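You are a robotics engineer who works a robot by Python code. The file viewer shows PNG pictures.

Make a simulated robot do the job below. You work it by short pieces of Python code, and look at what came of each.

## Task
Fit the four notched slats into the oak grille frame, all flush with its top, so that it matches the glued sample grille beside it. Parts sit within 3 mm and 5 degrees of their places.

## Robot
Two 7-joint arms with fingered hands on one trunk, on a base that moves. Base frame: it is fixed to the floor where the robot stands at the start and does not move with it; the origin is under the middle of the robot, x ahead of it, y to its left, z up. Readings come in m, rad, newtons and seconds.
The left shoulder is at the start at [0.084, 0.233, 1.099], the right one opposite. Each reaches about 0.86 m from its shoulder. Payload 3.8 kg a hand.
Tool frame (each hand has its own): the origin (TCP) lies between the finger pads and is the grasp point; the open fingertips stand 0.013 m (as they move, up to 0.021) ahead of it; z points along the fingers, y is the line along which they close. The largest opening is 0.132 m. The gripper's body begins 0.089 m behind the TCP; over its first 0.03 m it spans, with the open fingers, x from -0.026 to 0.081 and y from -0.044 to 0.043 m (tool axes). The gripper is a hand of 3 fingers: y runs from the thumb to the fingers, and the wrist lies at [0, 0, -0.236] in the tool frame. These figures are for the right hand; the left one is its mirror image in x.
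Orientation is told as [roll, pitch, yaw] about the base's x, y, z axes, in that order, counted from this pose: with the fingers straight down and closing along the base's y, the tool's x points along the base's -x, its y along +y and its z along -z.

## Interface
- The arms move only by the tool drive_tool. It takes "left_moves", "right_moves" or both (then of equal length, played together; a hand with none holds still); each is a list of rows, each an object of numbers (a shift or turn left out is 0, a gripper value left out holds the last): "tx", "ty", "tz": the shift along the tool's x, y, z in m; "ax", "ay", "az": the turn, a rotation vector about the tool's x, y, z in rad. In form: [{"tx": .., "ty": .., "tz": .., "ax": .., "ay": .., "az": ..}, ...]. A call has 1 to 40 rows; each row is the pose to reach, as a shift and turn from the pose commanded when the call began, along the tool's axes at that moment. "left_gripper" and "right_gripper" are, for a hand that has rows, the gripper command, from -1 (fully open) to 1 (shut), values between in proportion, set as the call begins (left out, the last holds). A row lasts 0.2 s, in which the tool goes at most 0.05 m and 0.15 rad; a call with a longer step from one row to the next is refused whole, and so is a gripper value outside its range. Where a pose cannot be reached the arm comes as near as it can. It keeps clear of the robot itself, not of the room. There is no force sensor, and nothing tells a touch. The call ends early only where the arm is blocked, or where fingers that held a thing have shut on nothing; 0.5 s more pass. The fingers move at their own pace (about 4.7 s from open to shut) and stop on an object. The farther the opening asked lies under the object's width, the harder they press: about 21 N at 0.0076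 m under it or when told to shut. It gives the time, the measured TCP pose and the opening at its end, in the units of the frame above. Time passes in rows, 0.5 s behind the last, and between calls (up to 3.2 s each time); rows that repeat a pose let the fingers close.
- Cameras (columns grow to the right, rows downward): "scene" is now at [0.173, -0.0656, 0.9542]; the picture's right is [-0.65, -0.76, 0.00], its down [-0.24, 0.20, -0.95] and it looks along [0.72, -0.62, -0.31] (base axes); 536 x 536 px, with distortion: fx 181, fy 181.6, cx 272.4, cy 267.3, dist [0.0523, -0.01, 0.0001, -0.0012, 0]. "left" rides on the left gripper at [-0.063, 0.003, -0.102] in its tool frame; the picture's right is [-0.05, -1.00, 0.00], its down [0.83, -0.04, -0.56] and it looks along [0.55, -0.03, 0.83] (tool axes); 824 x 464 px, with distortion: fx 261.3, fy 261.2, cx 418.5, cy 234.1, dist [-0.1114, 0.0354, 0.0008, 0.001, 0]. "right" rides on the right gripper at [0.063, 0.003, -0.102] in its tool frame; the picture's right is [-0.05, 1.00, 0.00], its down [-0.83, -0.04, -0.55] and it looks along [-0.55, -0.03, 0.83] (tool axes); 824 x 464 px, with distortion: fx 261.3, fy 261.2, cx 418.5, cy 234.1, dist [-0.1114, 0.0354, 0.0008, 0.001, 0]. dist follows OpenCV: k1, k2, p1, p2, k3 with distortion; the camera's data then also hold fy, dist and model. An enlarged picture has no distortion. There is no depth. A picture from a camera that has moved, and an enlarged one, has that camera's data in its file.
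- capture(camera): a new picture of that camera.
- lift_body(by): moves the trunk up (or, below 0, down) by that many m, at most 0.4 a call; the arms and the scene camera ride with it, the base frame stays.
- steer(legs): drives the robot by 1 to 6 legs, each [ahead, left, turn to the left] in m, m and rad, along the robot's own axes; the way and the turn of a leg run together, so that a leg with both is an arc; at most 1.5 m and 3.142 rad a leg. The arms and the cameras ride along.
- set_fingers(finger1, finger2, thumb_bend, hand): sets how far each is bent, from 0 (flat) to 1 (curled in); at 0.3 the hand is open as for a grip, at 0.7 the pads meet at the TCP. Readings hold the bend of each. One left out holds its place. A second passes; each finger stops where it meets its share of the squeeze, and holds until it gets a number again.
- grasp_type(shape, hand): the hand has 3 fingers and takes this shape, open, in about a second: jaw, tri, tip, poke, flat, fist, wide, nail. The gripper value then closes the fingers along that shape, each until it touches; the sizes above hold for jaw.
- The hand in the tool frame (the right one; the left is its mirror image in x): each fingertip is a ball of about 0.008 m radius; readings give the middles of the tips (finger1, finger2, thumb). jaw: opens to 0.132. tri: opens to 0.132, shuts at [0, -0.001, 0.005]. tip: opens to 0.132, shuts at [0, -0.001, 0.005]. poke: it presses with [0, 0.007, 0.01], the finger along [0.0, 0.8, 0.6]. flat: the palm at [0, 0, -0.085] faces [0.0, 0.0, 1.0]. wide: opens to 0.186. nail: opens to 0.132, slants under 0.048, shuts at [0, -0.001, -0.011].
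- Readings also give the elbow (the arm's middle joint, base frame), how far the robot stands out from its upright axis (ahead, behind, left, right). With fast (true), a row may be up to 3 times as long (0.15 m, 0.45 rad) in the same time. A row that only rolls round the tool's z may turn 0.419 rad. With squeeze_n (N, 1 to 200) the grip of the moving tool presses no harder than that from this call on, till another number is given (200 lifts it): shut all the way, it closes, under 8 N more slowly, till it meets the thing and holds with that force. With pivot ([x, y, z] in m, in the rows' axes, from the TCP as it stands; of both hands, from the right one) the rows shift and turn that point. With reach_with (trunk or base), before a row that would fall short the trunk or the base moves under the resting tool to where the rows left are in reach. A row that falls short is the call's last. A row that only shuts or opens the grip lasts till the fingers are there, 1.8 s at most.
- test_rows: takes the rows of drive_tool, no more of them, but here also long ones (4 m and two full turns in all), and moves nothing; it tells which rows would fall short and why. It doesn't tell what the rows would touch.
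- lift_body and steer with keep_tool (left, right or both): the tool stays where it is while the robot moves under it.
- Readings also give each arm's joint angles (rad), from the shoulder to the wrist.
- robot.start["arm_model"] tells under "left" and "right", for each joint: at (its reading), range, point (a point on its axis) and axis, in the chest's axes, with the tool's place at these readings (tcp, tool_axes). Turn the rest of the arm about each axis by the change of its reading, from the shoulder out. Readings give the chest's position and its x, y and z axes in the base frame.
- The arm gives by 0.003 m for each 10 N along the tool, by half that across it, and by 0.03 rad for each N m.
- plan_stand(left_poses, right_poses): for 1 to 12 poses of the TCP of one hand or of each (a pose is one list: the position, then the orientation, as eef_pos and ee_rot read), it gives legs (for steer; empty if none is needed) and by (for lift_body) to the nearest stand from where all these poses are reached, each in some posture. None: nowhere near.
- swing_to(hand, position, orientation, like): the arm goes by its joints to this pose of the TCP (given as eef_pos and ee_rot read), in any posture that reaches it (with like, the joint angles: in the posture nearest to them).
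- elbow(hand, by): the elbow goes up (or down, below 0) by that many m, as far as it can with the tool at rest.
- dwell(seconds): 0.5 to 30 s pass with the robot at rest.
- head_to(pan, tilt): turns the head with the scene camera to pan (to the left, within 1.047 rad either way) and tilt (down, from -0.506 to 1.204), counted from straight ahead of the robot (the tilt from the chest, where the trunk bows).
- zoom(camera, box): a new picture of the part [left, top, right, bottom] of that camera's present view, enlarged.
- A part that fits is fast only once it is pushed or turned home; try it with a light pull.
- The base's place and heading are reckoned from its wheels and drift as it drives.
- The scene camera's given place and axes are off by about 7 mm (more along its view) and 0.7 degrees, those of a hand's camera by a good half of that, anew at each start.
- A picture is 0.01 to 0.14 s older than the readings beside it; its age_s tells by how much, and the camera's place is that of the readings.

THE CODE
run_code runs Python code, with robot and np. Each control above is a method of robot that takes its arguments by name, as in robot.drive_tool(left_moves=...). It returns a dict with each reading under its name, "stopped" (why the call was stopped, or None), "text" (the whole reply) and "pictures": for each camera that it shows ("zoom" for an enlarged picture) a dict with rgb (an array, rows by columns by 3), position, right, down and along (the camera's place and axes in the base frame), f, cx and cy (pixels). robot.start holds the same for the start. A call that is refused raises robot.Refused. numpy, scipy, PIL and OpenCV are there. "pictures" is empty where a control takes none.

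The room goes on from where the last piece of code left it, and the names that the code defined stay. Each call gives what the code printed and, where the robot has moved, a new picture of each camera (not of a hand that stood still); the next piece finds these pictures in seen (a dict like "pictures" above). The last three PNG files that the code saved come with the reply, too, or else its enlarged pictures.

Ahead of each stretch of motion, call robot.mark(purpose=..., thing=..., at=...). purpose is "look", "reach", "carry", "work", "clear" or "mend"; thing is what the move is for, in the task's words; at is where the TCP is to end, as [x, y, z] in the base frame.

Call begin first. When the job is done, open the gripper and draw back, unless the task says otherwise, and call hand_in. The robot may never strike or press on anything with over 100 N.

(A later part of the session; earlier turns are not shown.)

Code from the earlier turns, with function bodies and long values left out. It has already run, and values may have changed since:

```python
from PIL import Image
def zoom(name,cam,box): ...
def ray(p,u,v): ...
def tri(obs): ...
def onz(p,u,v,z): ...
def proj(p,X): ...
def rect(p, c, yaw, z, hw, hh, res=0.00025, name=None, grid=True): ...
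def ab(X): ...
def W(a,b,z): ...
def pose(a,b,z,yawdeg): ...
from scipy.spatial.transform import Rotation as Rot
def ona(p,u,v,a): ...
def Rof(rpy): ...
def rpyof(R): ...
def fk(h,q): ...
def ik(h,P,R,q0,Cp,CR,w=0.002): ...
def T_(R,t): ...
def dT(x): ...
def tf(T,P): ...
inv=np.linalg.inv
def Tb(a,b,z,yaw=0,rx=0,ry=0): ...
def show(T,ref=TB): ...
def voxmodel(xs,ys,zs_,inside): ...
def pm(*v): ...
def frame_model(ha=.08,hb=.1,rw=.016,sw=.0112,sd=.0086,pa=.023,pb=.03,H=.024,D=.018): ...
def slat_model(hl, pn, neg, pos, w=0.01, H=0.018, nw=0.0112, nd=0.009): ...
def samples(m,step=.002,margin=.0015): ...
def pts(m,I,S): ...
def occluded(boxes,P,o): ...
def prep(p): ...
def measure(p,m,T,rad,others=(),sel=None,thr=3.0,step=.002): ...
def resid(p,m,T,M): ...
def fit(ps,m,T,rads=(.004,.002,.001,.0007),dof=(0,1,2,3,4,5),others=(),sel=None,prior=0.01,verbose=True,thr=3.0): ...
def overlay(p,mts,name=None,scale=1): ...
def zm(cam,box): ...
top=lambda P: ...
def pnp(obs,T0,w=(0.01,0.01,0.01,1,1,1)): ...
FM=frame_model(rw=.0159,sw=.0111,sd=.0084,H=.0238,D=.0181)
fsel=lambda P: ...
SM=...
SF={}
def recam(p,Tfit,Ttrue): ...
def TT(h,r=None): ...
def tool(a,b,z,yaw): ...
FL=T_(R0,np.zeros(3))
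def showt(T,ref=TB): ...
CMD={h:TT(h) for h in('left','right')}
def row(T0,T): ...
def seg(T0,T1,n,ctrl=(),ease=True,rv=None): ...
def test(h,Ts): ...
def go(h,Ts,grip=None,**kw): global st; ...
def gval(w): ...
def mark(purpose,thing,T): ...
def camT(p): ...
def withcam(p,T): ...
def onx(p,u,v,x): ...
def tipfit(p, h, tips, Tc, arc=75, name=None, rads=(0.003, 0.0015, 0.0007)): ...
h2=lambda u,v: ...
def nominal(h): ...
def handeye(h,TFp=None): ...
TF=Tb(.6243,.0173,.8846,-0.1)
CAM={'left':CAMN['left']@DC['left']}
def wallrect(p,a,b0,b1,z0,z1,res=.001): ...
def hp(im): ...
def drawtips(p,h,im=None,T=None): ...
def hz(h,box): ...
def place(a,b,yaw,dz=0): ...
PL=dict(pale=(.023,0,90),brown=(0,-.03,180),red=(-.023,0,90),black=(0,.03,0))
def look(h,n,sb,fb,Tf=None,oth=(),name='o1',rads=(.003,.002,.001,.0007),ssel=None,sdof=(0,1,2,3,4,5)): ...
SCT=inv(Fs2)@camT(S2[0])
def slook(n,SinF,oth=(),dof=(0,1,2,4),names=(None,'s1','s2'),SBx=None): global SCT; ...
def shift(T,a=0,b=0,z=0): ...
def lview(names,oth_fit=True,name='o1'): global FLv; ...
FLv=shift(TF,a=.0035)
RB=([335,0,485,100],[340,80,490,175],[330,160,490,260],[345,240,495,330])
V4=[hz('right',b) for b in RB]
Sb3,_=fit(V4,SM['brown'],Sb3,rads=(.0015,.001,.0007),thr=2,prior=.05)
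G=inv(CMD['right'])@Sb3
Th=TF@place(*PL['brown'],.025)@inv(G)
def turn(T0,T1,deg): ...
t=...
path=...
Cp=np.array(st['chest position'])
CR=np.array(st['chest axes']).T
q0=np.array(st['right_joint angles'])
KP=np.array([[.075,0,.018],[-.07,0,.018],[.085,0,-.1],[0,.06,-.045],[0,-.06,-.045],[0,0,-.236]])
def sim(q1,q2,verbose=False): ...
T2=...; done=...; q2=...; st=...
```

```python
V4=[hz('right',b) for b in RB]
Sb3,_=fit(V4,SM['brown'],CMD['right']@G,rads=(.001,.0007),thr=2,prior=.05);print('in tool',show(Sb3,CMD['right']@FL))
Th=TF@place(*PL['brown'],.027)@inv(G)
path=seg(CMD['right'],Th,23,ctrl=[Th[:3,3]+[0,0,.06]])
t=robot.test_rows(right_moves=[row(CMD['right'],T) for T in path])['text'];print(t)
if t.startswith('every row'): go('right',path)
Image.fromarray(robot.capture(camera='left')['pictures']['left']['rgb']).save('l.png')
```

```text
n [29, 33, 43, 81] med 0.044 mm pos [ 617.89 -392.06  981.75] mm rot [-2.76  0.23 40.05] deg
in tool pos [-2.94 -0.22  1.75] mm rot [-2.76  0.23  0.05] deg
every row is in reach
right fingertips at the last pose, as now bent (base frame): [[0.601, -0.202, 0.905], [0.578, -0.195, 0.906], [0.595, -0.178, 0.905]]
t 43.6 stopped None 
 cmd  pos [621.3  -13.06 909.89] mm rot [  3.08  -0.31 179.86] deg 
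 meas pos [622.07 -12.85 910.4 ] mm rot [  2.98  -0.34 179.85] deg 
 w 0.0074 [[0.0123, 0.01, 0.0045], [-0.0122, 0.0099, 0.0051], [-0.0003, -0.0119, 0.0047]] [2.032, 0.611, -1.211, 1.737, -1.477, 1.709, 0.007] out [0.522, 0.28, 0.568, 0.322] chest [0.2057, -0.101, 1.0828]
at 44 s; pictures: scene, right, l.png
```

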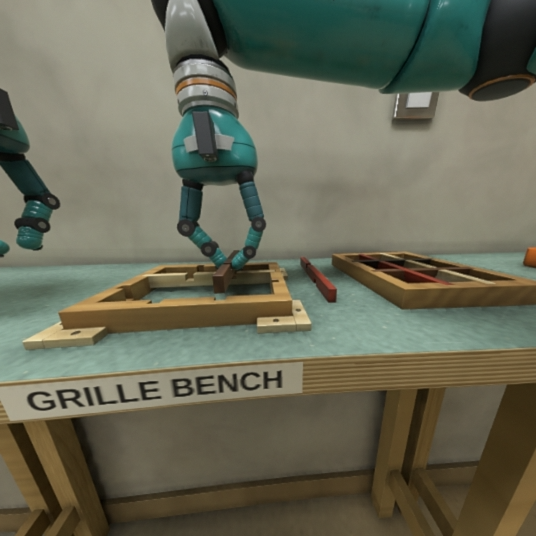

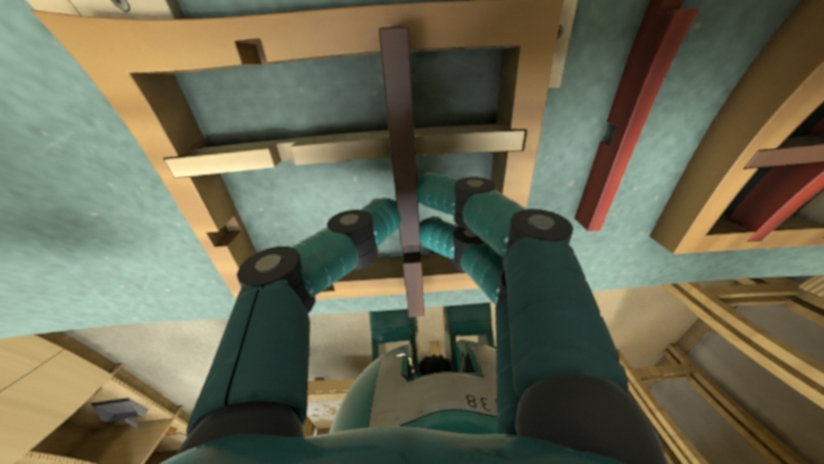

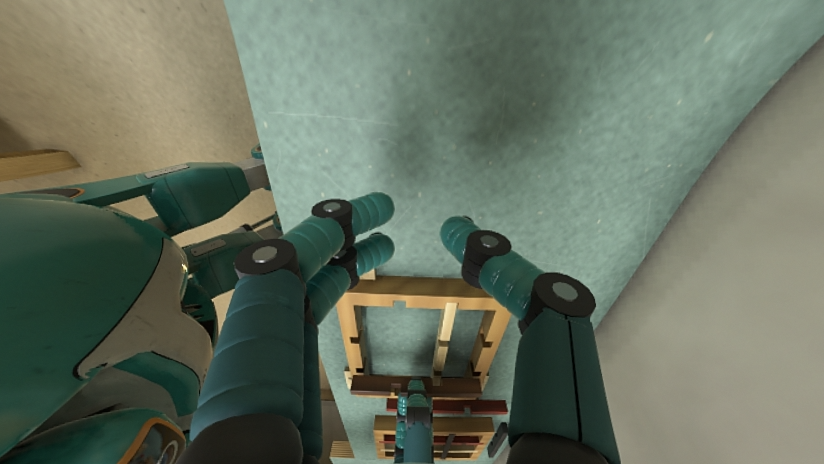

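```python
RF=([40,0,300,190],[200,0,400,120],[420,0,600,120],[420,90,580,220],[140,160,330,310])
LCT=inv(FLv)@CMD['left']@CAM['left']
SB2=([55,245,165,355],[120,220,210,310],[185,230,275,320],[215,225,315,345])
def joint(n,oth,Finit,rb=RB,rf=RF,rads=(.002,.001,.0007),sb=SB2,S0=None,save=True):
    global SCT,LCT,JV
    h='right';I4=np.eye(4);ot=[(SM[k],place(*PL[k])) for k in oth]
    Sin=inv(Finit)@CMD[h]@G if S0 is None else S0
    cams=dict(right=inv(Finit)@CMD[h]@CAM[h],scene=SCT,left=LCT);V={}
    bx=dict(right=tuple(rb)+tuple(rf),scene=sb,left=([335,270,505,350],[335,335,495,420]))
    for c in cams:
        Vs=[withcam(zm(c,b),cams[c]) for b in bx[c]]
        Ff,Ms=fit(Vs,FM,I4,rads=rads if c=='right' else (.003,.002,.001,.0007),sel=lambda P:P[:,2]>-.0185,others=[(SM[n],Sin)]+ot,verbose=False,thr=2)
        cams[c]=inv(Ff)@cams[c];V[c]=[withcam(p,cams[c]) for p in Vs]
        if c=='right' and S0 is None: Sin=cams[c]@inv(CAM[h])@G
    SCT,LCT=cams['scene'],cams['left'];F=CMD[h]@CAM[h]@inv(cams['right']);JV=V
    Vr=V['right'][:len(rb)]
    Sr,_=fit(Vr,SM[n],Sin,rads=(.001,.0007,.0005),thr=2,prior=.05,others=[(FM,I4)]+ot,verbose=False)
    S_,Ms=fit(Vr+V['scene']+V['left'],SM[n],Sr,rads=(.0015,.001,.0007),thr=2,prior=.05,others=[(FM,I4)]+ot,verbose=False)
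    print('frame',show(F),'\nhand cam only',show(Sr,I4),'\nall cams     ',show(S_,I4),[len(M) for M in Ms],'\nin tool',show(F@S_,CMD[h]@FL))
    hl=SM[n]['boxes'][:,1,0].max();print('bottom ends',(tf(S_,[[hl,0,-.018],[-hl,0,-.018]])*1000).round(2).tolist())
    if save:
        mts=[(FM,I4),(SM[n],S_)]+ot
        Image.fromarray(np.vstack([overlay(p,mts) for p in(Vr[0],Vr[-1])])).save('j_right.png');overlay(V['scene'][2],mts,'j_scene',2)
        Image.fromarray(np.vstack([overlay(p,mts) for p in V['left']])).save('j_left.png')
    return F@S_,F
p=withcam(seen['right'],CMD['right']@CAM['right'])
Fi=pnp([(p,(.08,.1,0),(33,10)),(p,(.064,.084,0),(131,73)),(p,(.064,-.084,0),(520,46)),(p,(.0724,.0355,0),(234,40)),(p,(-.0174,.0924,0),(207,233)),(p,(-.0724,.0244,0),(334,290))],TF);print(show(Fi))
S,F=joint('brown',['pale'],Fi)
```

```text
pos [626.8   18.49 886.58] mm rot [-0.3   0.   -0.16] deg
frame pos [626.84  18.31 886.7 ] mm rot [ 0.05 -0.02 -0.14] deg 
hand cam only pos [ -2.41 -31.03  24.35] mm rot [  -0.01   -0.59 -179.92] deg 
all cams      pos [ -2.28 -31.09  24.87] mm rot [   0.2    -0.29 -179.95] deg [28, 34, 40, 76, 0, 0, 185, 178, 0, 266] 
in tool pos [-3.16 -0.19  1.68] mm rot [-2.93  0.04  0.03] deg
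bottom ends [[-74.37, -31.21, 7.23], [69.63, -31.09, 6.51]]
at 44 s; pictures: j_right.png, j_scene.png, j_left.png
```

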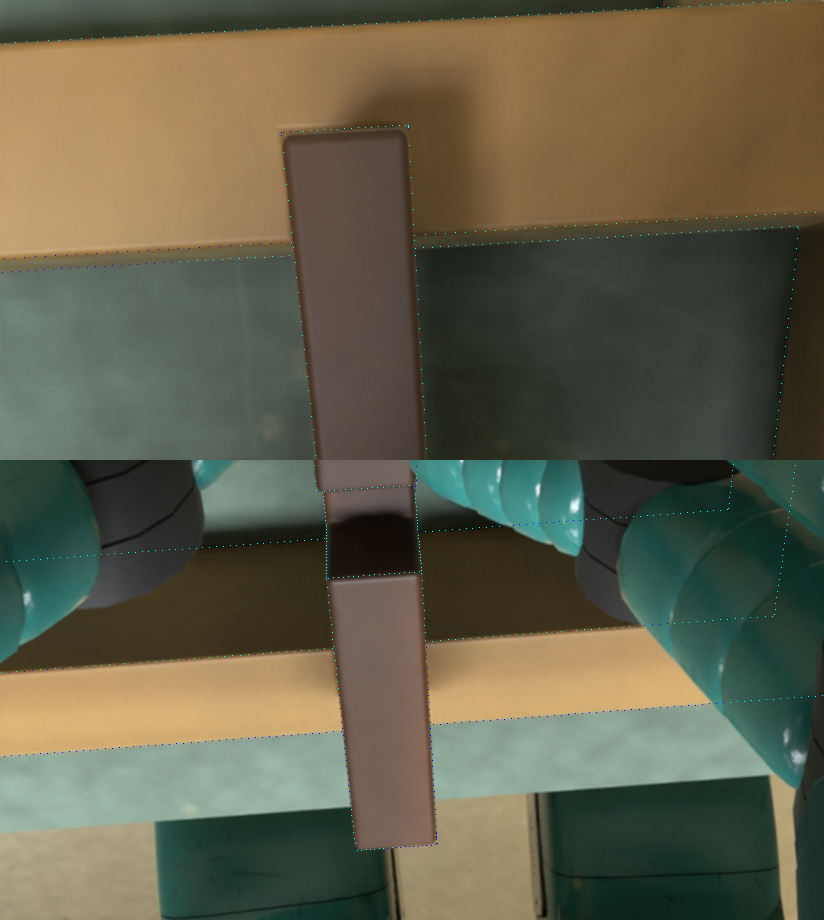

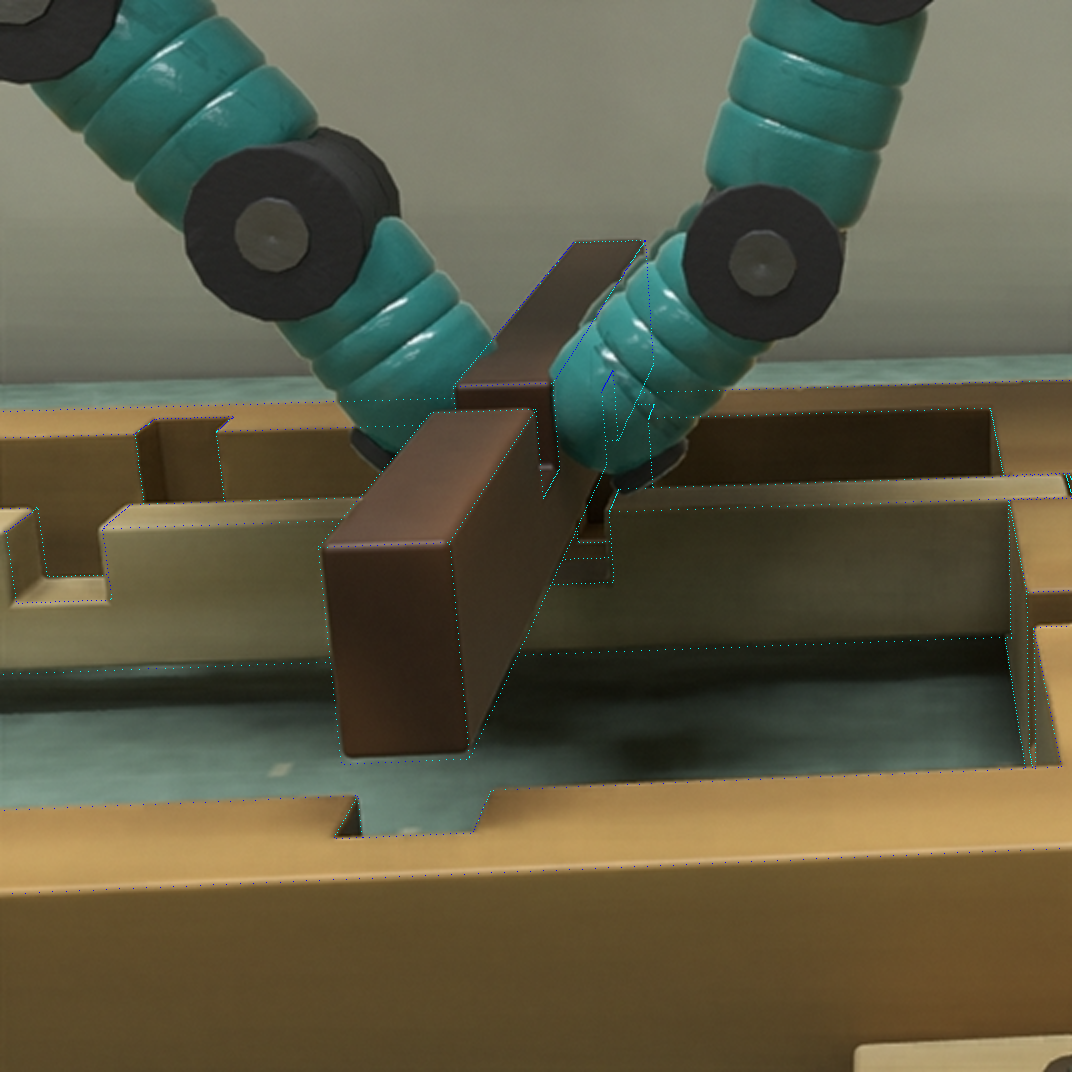

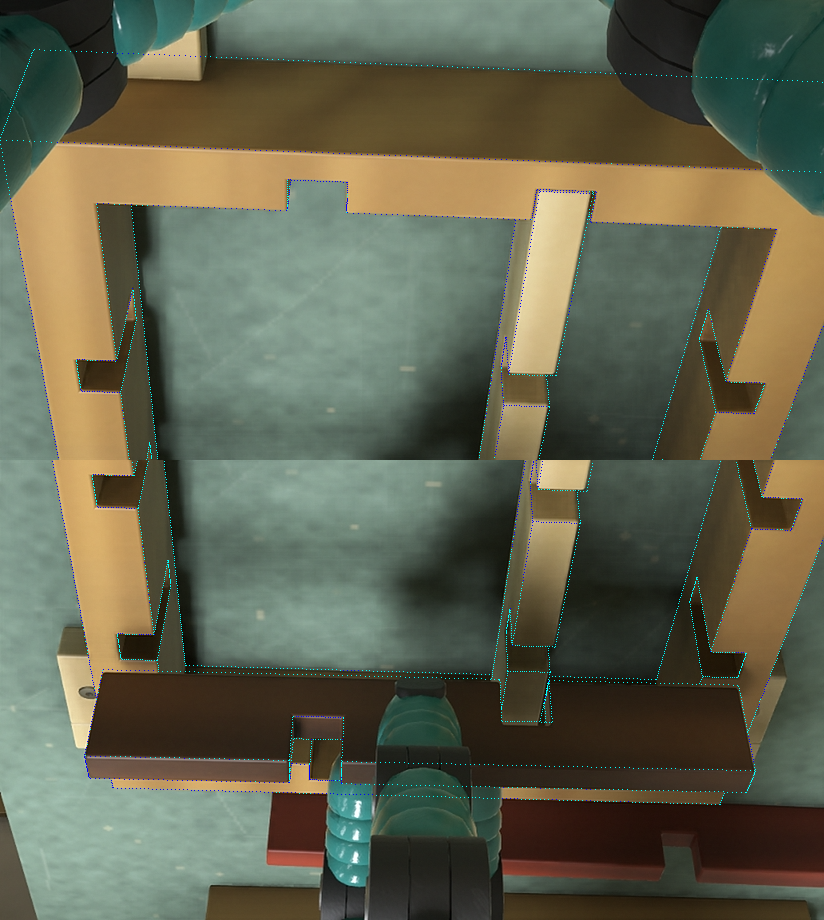

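```python
G=inv(CMD['right'])@S
AIM=(0,-.0298,180)
Tn=F@place(*AIM,.0193)@inv(G)
go('right',seg(CMD['right'],Tn,4,ctrl=[shift(Tn,z=.004)[:3,3]]))
S,F=joint('brown',['pale'],F,save=False);overlay(JV['scene'][2],[],'j_scene');
```

```text
t 44.6 stopped None 
 cmd  pos [623.6  -11.77 904.31] mm rot [  2.88  -0.03 179.82] deg 
 meas pos [623.69 -11.64 904.1 ] mm rot [  2.98  -0.34 179.74] deg 
 w 0.0074 [[0.0123, 0.01, 0.0045], [-0.0122, 0.0099, 0.0051], [-0.0003, -0.0119, 0.0047]] [2.023, 0.607, -1.22, 1.728, -1.487, 1.702, 0.002] out [0.525, 0.28, 0.568, 0.322] chest [0.2058, -0.1009, 1.0828]
frame pos [626.94  18.56 887.01] mm rot [ 0.25 -0.29 -0.14] deg 
hand cam only pos [ -0.15 -29.96  18.61] mm rot [  0.    -0.53 180.  ] deg 
all cams      pos [ -0.14 -30.01  19.07] mm rot [  0.42  -0.26 179.98] deg [29, 34, 40, 79, 0, 0, 192, 188, 0, 278] 
in tool pos [-3.03 -0.16  1.66] mm rot [-2.71  0.06  0.02] deg
bottom ends [[-72.22, -30.13, 1.4], [71.78, -30.16, 0.74]]
at 45 s; pictures: scene, right, j_scene.png
```

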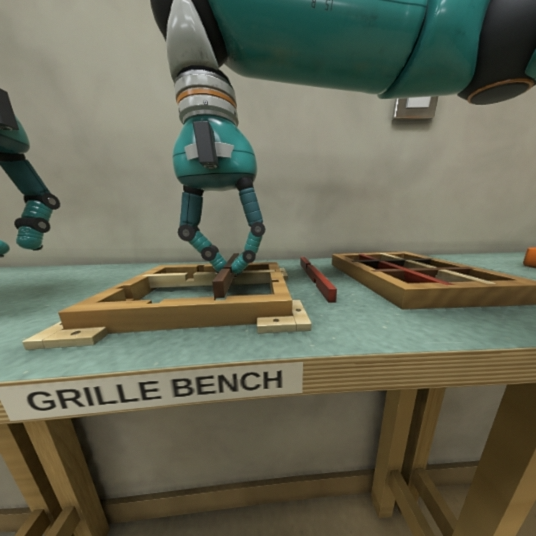

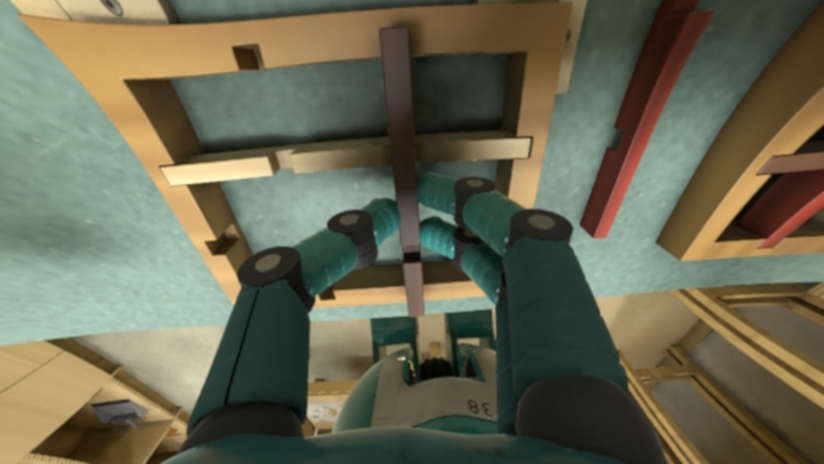

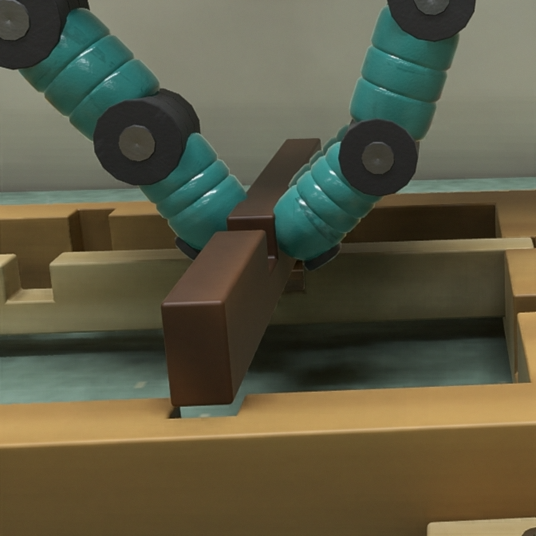

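```python
G=inv(CMD['right'])@S
T0=CMD['right'].copy()
go('right',[shift(T0,a=.0001,b=.0003,z=-d) for d in(.0003,.001,.0025,.005,.008,.011,.013)])
S,F=joint('brown',['pale'],F,save=False);overlay(JV['scene'][2],[],'j_scene');overlay(JV['left'][1],[],'j_left');overlay(JV['right'][2],[],'j_right');
```

```text
t 46.5 stopped None 
 cmd  pos [623.7  -11.47 891.31] mm rot [  2.88  -0.03 179.82] deg 
 meas pos [624.   -10.92 893.1 ] mm rot [  2.92   0.   179.85] deg 
 w 0.0069 [[0.0123, 0.01, 0.0045], [-0.0122, 0.0099, 0.0051], [-0.0003, -0.0119, 0.0047]] [2.005, 0.604, -1.232, 1.735, -1.511, 1.684, 0.005] out [0.524, 0.28, 0.568, 0.322] chest [0.2055, -0.1008, 1.0828]
frame pos [626.97  18.6  885.48] mm rot [ 0.14 -0.02 -0.02] deg 
hand cam only pos [ -0.02 -29.79   7.01] mm rot [  -0.7     0.45 -179.67] deg 
all cams      pos [ -0.64 -29.84   7.84] mm rot [ -1.29   5.48 179.99] deg [27, 33, 45, 69, 0, 0, 103, 115, 0, 116] 
in tool pos [-2.62 -0.11  1.96] mm rot [-4.32  5.52 -0.14] deg
bottom ends [[-70.59, -29.43, -16.94], [72.75, -29.45, -3.2]]
at 46 s; pictures: scene, right, j_scene.png, j_left.png, j_right.png
```

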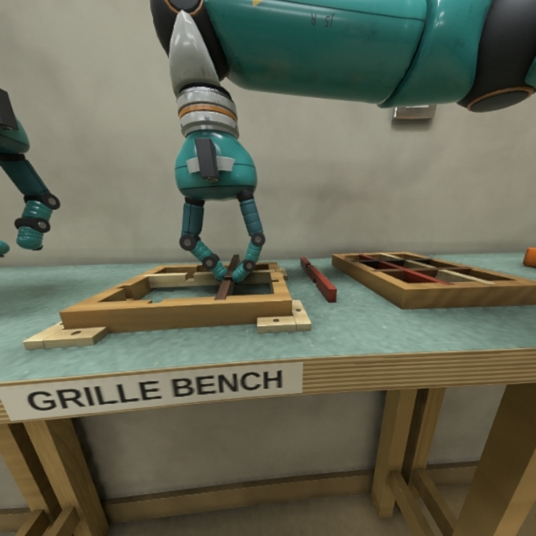

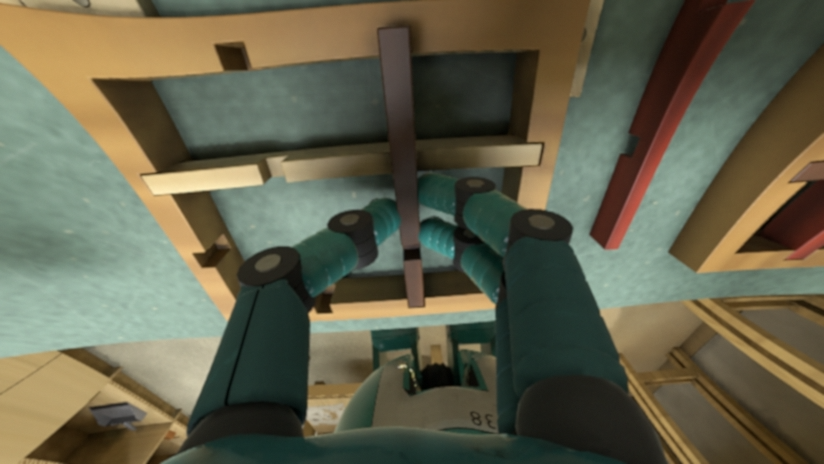

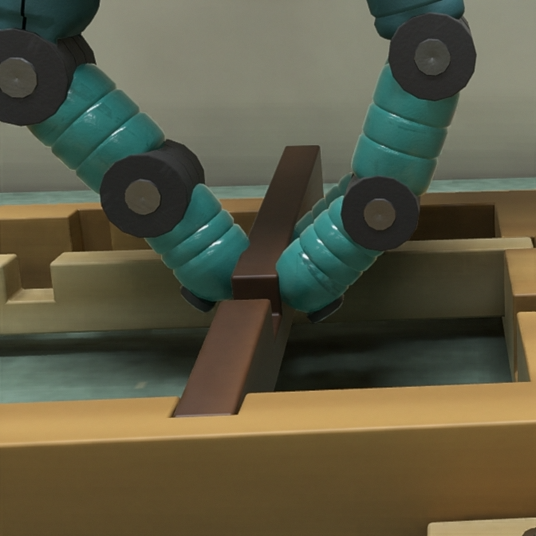

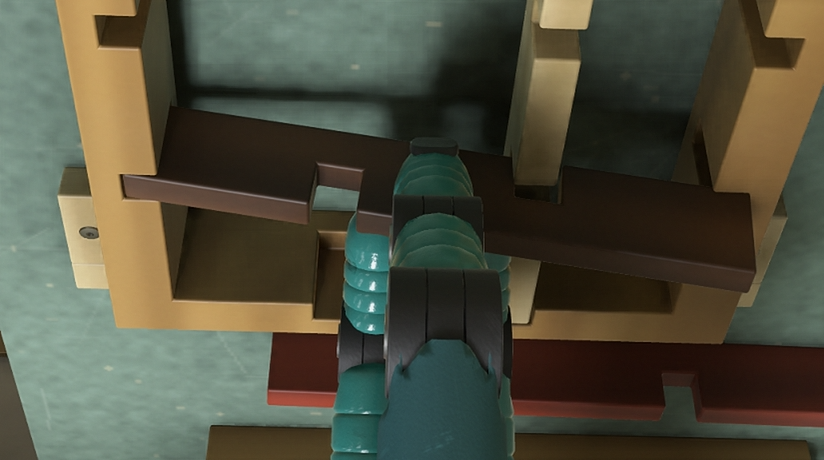

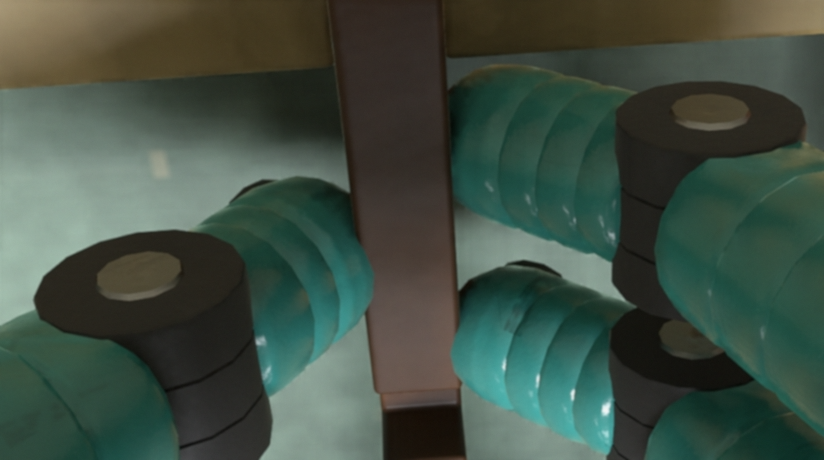

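```python
S0=inv(F)@S@dT(np.array([0,0,0,0,.015,0]))
S,F=joint('brown',['pale'],F,S0=S0,save=False)
I4=np.eye(4);Sf=inv(F)@S
Sf2,Ms=fit(JV['right'][:4]+JV['scene']+JV['left'],SM['brown'],Sf,rads=(.002,.001,.0007),thr=2,others=[(FM,I4),(SM['pale'],place(*PL['pale']))],verbose=False);print(show(Sf2,I4),tf(Sf2,[[.072,0,-.018],[-.072,0,-.018],[.072,0,0]])*1000)
Pf,_=fit(JV['right']+JV['scene']+JV['left'],SM['pale'],place(*PL['pale']),rads=(.001,.0007),thr=2,others=[(FM,I4),(SM['brown'],Sf2)],verbose=False);print('pale',show(Pf,I4))
mts=[(FM,I4),(SM['brown'],Sf2),(SM['pale'],Pf)]
pz=withcam(zm('left',[430,350,500,390]),LCT);pr=withcam(zm('right',[355,10,435,60]),inv(F)@CMD['right']@CAM['right'])
Image.fromarray(np.vstack([pz['rgb'],overlay(pz,mts)])).save('j_left.png');Image.fromarray(np.vstack([pr['rgb'],overlay(pr,mts)])).save('j_right.png');overlay(JV['scene'][2],mts,'j_scene',2);
```

```text
frame pos [626.98  18.59 885.48] mm rot [ 0.15 -0.02 -0.01] deg 
hand cam only pos [ -0.62 -29.85   7.97] mm rot [ -0.32   5.72 179.94] deg 
all cams      pos [ -0.84 -29.86   8.46] mm rot [ -0.83   6.93 179.9 ] deg [57, 33, 45, 65, 0, 0, 157, 151, 6, 233] 
in tool pos [-2.43 -0.04  2.57] mm rot [-3.88  6.97 -0.3 ] deg
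bottom ends [[-70.15, -29.48, -18.09], [72.8, -29.74, -0.72]]
pos [ -0.85 -29.87   8.46] mm rot [ -0.84   6.93 179.89] deg [[-70.1481 -29.4741 -18.0893]
 [ 72.7999 -29.7364  -0.7163]
 [-72.3199 -29.7341  -0.2227]]
pale pos [22.58  0.48  0.04] mm rot [-0.75  0.04 90.02] deg
at 46 s; pictures: j_left.png, j_right.png, j_scene.png
```

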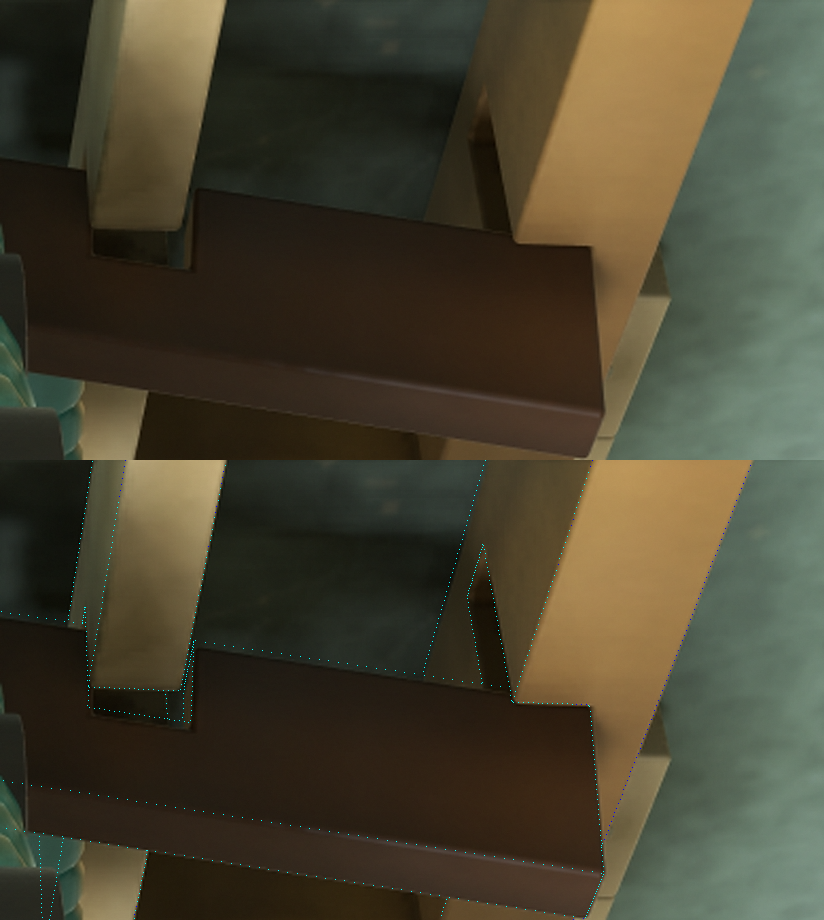

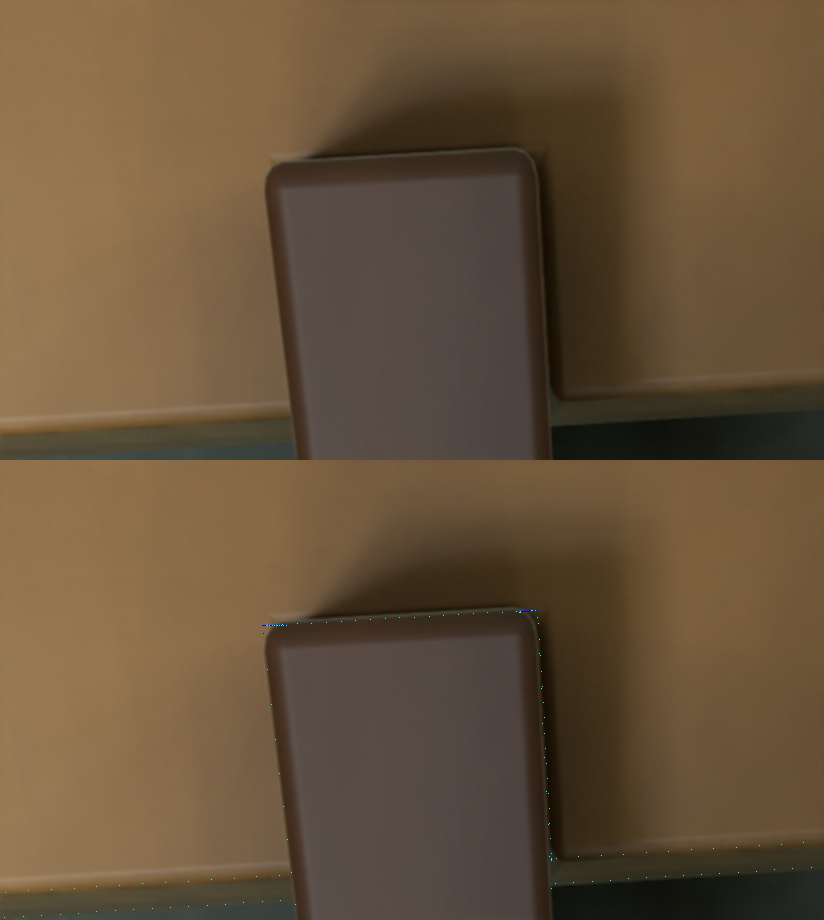

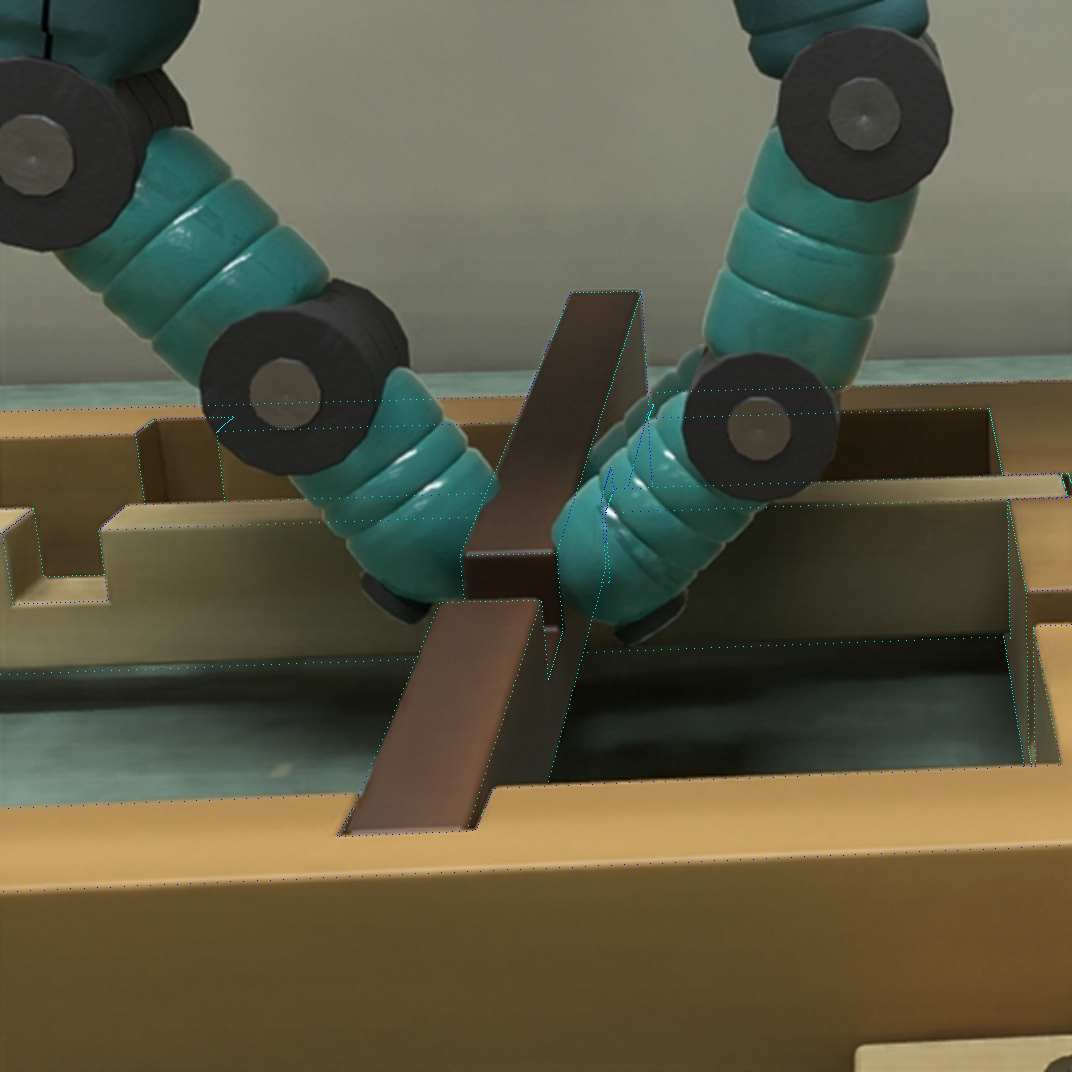

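```python
G=inv(CMD['right'])@F@Sf2
def tilted(pitch,fz,b=-.0299,na=-.0723,yaw=179.95,roll=-.8):
    R=Rot.from_euler('xyz',[roll,pitch,yaw],degrees=True).as_matrix();t=np.radians(pitch)
    fa=na+max(0,.144*np.sin(t)-fz)*np.tan(t)+.144*np.cos(t)
    return T_(R,np.array([fa,b,fz])-R@np.array([-.072,0,-.018]))
path=[F@tilted(p_,z_,b=b_)@inv(G) for p_,z_,b_ in[(6.6,.0008,-.0298),(5.8,.0015,-.0299),(4.7,.002,-.03),(3.5,.0022,-.03),(2.5,.0024,-.03),(2.0,.0025,-.03)]]
mark('mend','brown notched slat',path[-1])
go('right',path)
S,F=joint('brown',['pale'],F,save=False,rads=(.003,.002,.001,.0007));overlay(JV['scene'][2],[(SM['brown'],inv(F)@S),(FM,I4)],'j_scene');overlay(JV['left'][1],[(SM['brown'],inv(F)@S),(FM,I4)],'j_left');
```

```text
t 47.9 stopped None 
 cmd  pos [623.45 -11.82 901.03] mm rot [  2.92  -4.96 179.88] deg 
 meas pos [622.41 -11.19 899.9 ] mm rot [  3.09  -4.7  179.79] deg 
 w 0.0068 [[0.0123, 0.01, 0.0045], [-0.0122, 0.0099, 0.0051], [-0.0003, -0.0119, 0.0047]] [2.005, 0.59, -1.211, 1.658, -1.44, 1.716, -0.051] out [0.534, 0.28, 0.568, 0.321] chest [0.2057, -0.101, 1.0828]
frame pos [626.93  17.96 887.71] mm rot [ 0.31  0.22 -0.05] deg 
hand cam only pos [ -0.57 -29.58  14.96] mm rot [  0.36   0.43 180.  ] deg 
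all cams      pos [ -0.61 -29.61  15.21] mm rot [  0.76   0.64 179.95] deg [29, 33, 42, 75, 0, 0, 173, 164, 0, 255] 
in tool pos [-2.74  0.01  1.97] mm rot [-2.49  5.37 -0.26] deg
bottom ends [[-72.41, -29.78, -3.59], [71.58, -29.91, -1.98]]
at 48 s; pictures: scene, right, j_scene.png, j_left.png
```

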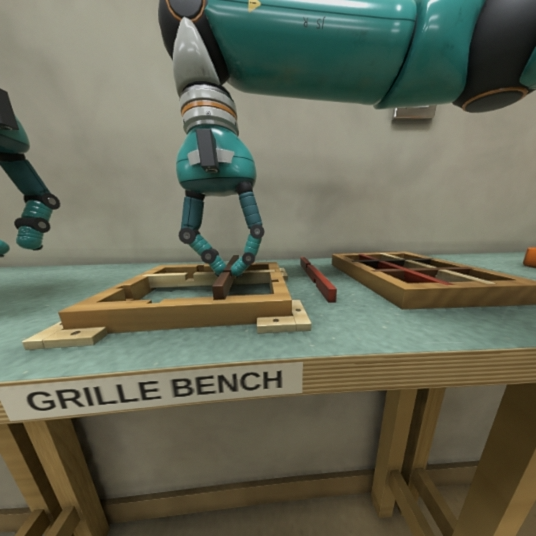

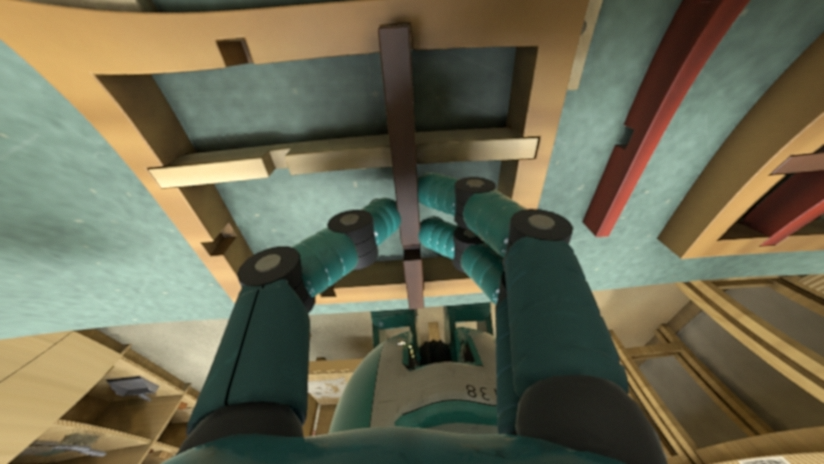

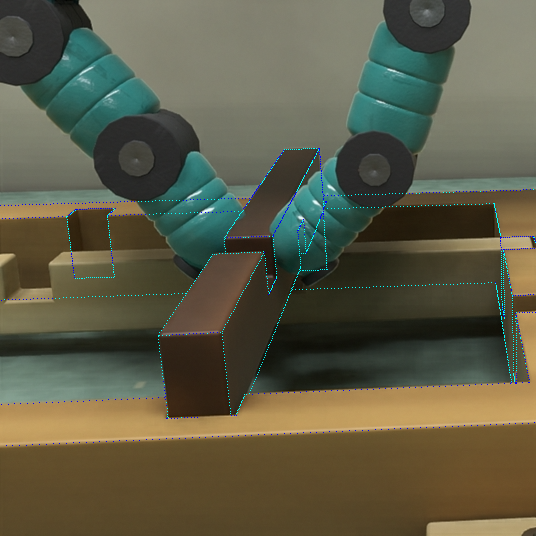

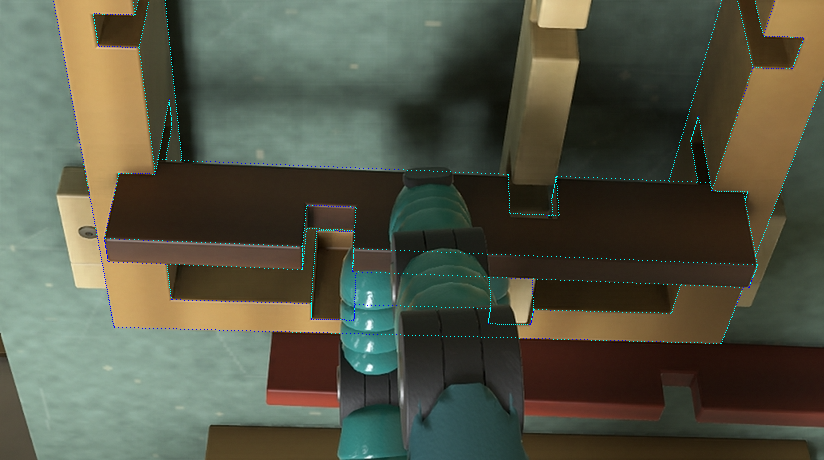

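```python
G=inv(CMD['right'])@S
T0=CMD['right'].copy()
mark('work','brown notched slat',shift(T0,z=-.0155))
go('right',[shift(T0,a=.0003*min(1,d/.002),b=-.0001,z=-d) for d in(.001,.003,.0055,.008,.01)])
S,F=joint('brown',['pale'],F,save=False);overlay(JV['left'][1],[(SM['brown'],inv(F)@S),(FM,I4)],'j_left');
```

```text
t 49.3 stopped None 
 cmd  pos [623.75 -11.92 891.03] mm rot [  2.92  -4.96 179.88] deg 
 meas pos [624.18 -12.96 891.8 ] mm rot [  3.04  -5.04 179.74] deg 
 w 0.0068 [[0.0123, 0.01, 0.0045], [-0.0122, 0.0099, 0.0051], [-0.0003, -0.0119, 0.0047]] [1.99, 0.59, -1.22, 1.656, -1.449, 1.707, -0.058] out [0.535, 0.28, 0.568, 0.321] chest [0.2057, -0.1009, 1.0828]
frame pos [627.07  18.7  886.52] mm rot [ 0.28 -0.24 -0.08] deg 
hand cam only pos [ -0.41 -30.43   6.25] mm rot [   0.16    0.75 -179.99] deg 
all cams      pos [ -0.46 -30.41   6.55] mm rot [ -0.69   0.94 179.99] deg [30, 34, 44, 76, 0, 0, 146, 144, 0, 227] 
in tool pos [-2.62 -0.08  2.12] mm rot [-3.91  6.13 -0.29] deg
bottom ends [[-72.16, -30.18, -12.64], [71.82, -30.21, -10.26]]
at 49 s; pictures: scene, right, j_left.png
```

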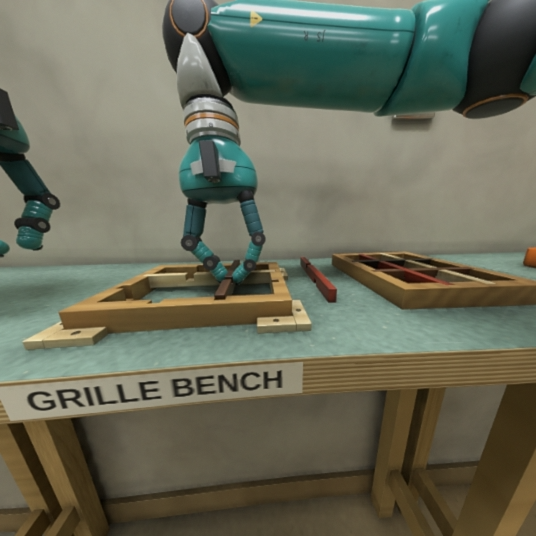

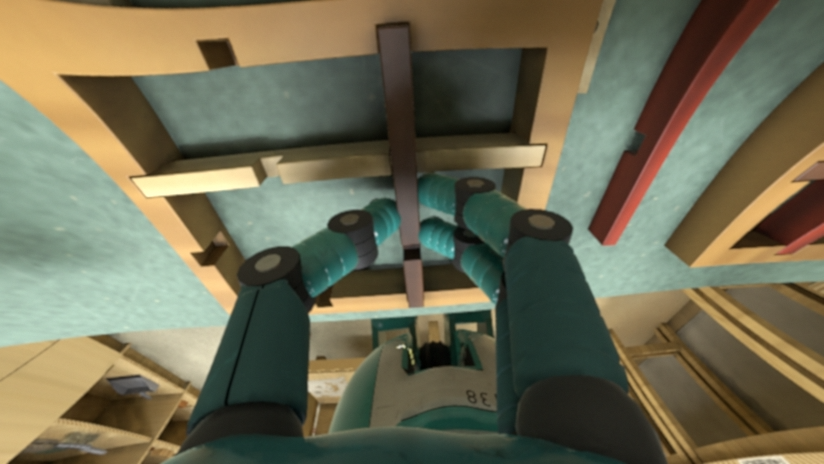

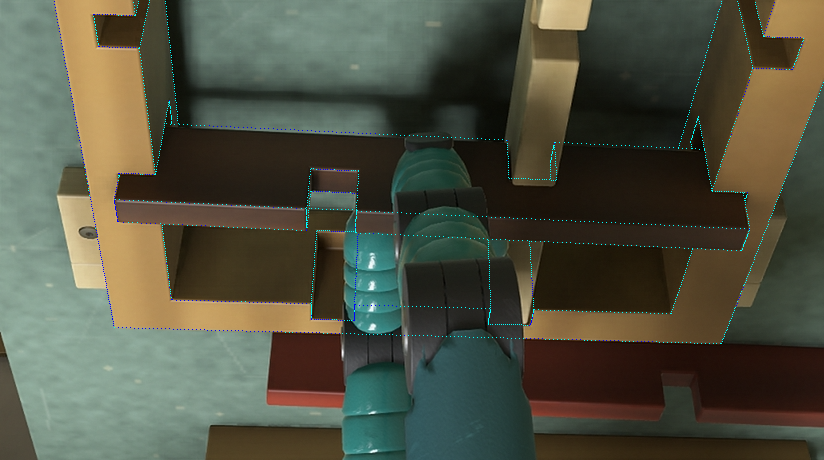

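```python
G=inv(CMD['right'])@S
T0=CMD['right'].copy()
go('right',[shift(T0,b=.0002,z=-d) for d in(.002,.0045,.0062,.0068)])
S,F=joint('brown',['pale'],F,save=False);overlay(JV['left'][1],[(SM['brown'],inv(F)@S),(FM,I4)],'j_left');overlay(JV['scene'][2],[],'j_scene');overlay(JV['right'][2],[],'j_right')
Vq=[withcam(zm('right',b),inv(F)@CMD['right']@CAM['right']) for b in([570,130,720,260],[610,0,800,160])]
Sr,Ms=fit(Vq+[withcam(zm('scene',[275,235,365,325]),SCT),withcam(zm('left',[375,370,515,440]),LCT)],SM['red'],SF['red'],rads=(.002,.001,.0007),dof=(0,1,5),thr=2,verbose=False);print('red',show(Sr,I4),show(SF['red'],I4),[len(M) for M in Ms])
```

```text
t 50.3 stopped None 
 cmd  pos [623.75 -11.72 884.23] mm rot [  2.92  -4.96 179.88] deg 
 meas pos [623.48 -12.33 886.  ] mm rot [  3.04  -5.16 179.85] deg 
 w 0.0068 [[0.0123, 0.01, 0.0045], [-0.0122, 0.0099, 0.0051], [-0.0003, -0.0119, 0.0047]] [1.979, 0.586, -1.225, 1.658, -1.459, 1.696, -0.058] out [0.535, 0.28, 0.568, 0.321] chest [0.2057, -0.1009, 1.0828]
frame pos [627.07  18.66 886.42] mm rot [ 0.26 -0.26 -0.06] deg 
hand cam only pos [ -0.35 -30.29  -0.13] mm rot [ -0.2    0.45 179.97] deg 
all cams      pos [ -0.34 -30.18   0.21] mm rot [   2.16    0.   -179.93] deg [19, 30, 38, 65, 0, 0, 120, 108, 32, 166] 
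in tool pos [-2.74 -0.08  2.51] mm rot [-1.02  5.22 -0.13] deg
bottom ends [[-72.34, -30.95, -17.78], [71.66, -30.76, -17.78]]
red pos [  50.06 -158.71   -6.  ] mm rot [ 0.    0.   -2.14] deg pos [  51.   -158.31   -6.  ] mm rot [ 0.    0.   -1.94] deg [138, 96, 363, 228]
at 50 s; pictures: scene, right, j_left.png, j_scene.png, j_right.png
```

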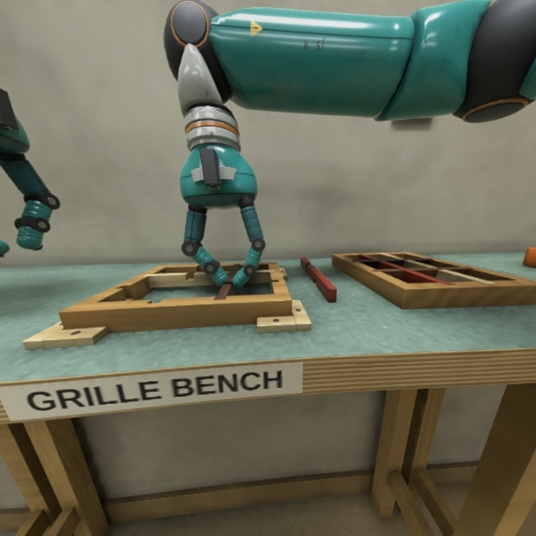

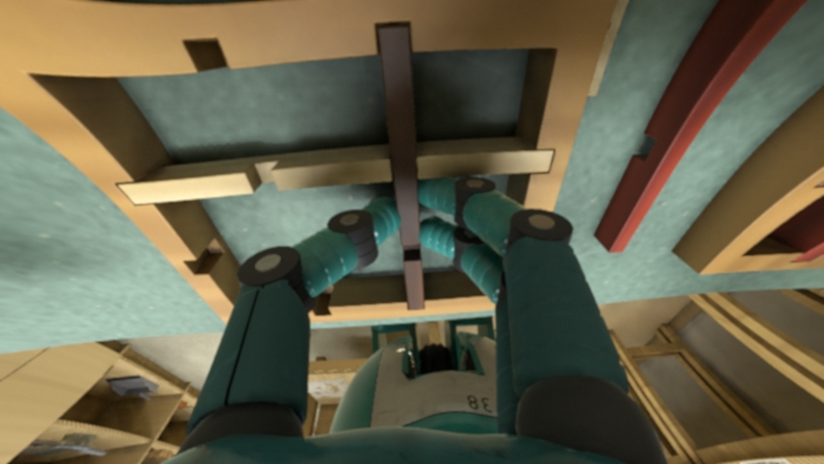

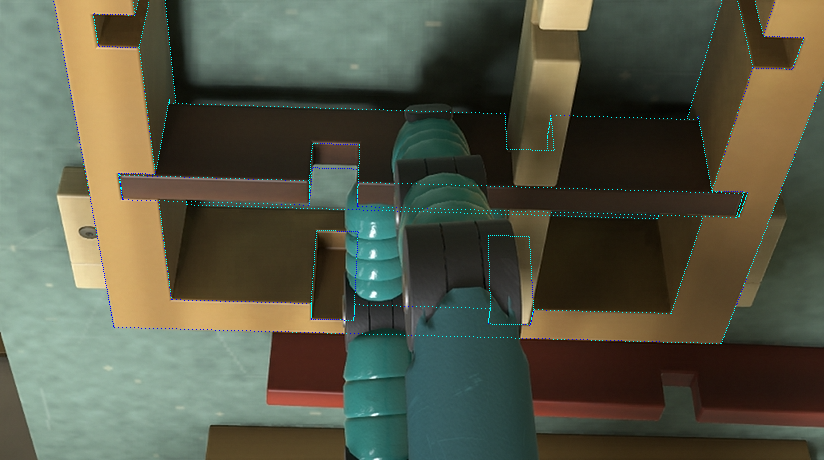

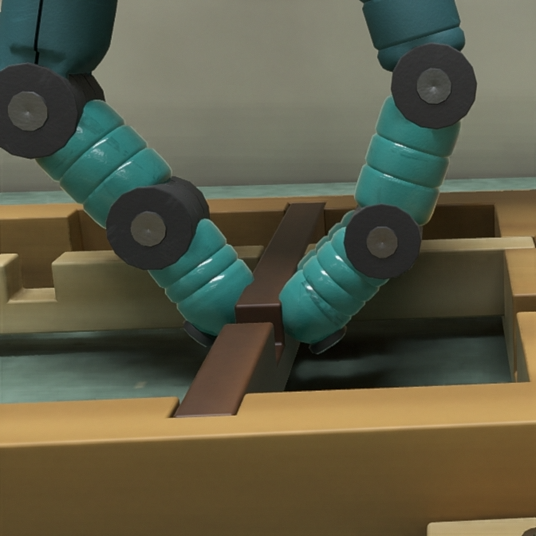

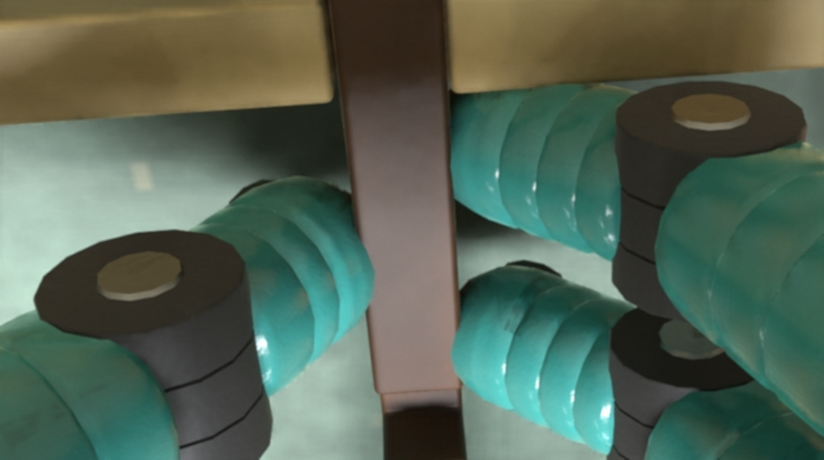

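```python
SF['red']=Sr
FR=Tb(.6269,.0185,.8867,-.12)
g=ab(tf(FR@SF['red'],[.003,0,0]));Tg=tool(g[0],g[1]-.0003,g[2]-.001,177.75)
T0=CMD['right'].copy();T1=shift(T0,a=-.002,z=.002)
mark('clear','brown notched slat',shift(T0,z=.03))
go('right',[T0,T0,T0,T1],grip=gval(.021))
mark('reach','red notched slat',Tg)
go('right',seg(T1,Tg,15,ctrl=[shift(T1,z=.05)[:3,3],shift(T1,z=.065)[:3,3],shift(Tg,z=.065)[:3,3],shift(Tg,z=.05)[:3,3],shift(Tg,z=.035)[:3,3]]))
RBL=([335,0,485,100],[340,80,490,175],[330,160,490,260],[345,255,495,345])
V4=[hz('right',b) for b in RBL]
Sr3,_=fit(V4,SM['red'],FR@SF['red'],rads=(.003,.002,.001,.0007),dof=(0,1,5),sel=lambda P:P[:,2]>-.01,thr=2)
print('in tool',show(Sr3,CMD['right']@FL))
Image.fromarray(np.vstack([overlay(p,[(SM['red'],Sr3)]) for p in V4[1:]])).save('o1.png')
```

```text
t 52.2 stopped None 
 cmd  pos [621.75 -11.72 886.23] mm rot [  2.92  -4.96 179.88] deg 
 meas pos [620.9  -11.74 885.5 ] mm rot [  3.04  -5.1  179.79] deg 
 w 0.0213 [[0.0124, 0.0178, 0.0047], [-0.0114, 0.0182, 0.006], [-0.001, -0.0198, 0.0046]] [1.983, 0.588, -1.223, 1.667, -1.456, 1.698, -0.051] out [0.533, 0.28, 0.568, 0.321] chest [0.2057, -0.1009, 1.0828]
t 55.7 stopped None 
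 cmd  pos [ 679.62 -140.73  879.7 ] mm rot [  0.     0.   177.75] deg 
 meas pos [ 680.59 -141.42  879.5 ] mm rot [  0.    -0.11 177.96] deg 
 w 0.0213 [[0.0124, 0.0178, 0.0047], [-0.0114, 0.0182, 0.006], [-0.001, -0.0198, 0.0046]] [1.857, 0.962, -1.182, 1.813, -1.531, 1.628, -0.265] out [0.58, 0.28, 0.568, 0.439] chest [0.2058, -0.1014, 1.083]
  n [26, 52, 67, 95] med 0.030 mm pos [ 675.71 -140.61  880.7 ] mm rot [ 0.    0.   -2.28] deg
in tool pos [3.92 0.03 1.  ] mm rot [  0.     0.   179.97] deg
at 56 s; pictures: scene, right, o1.png
```

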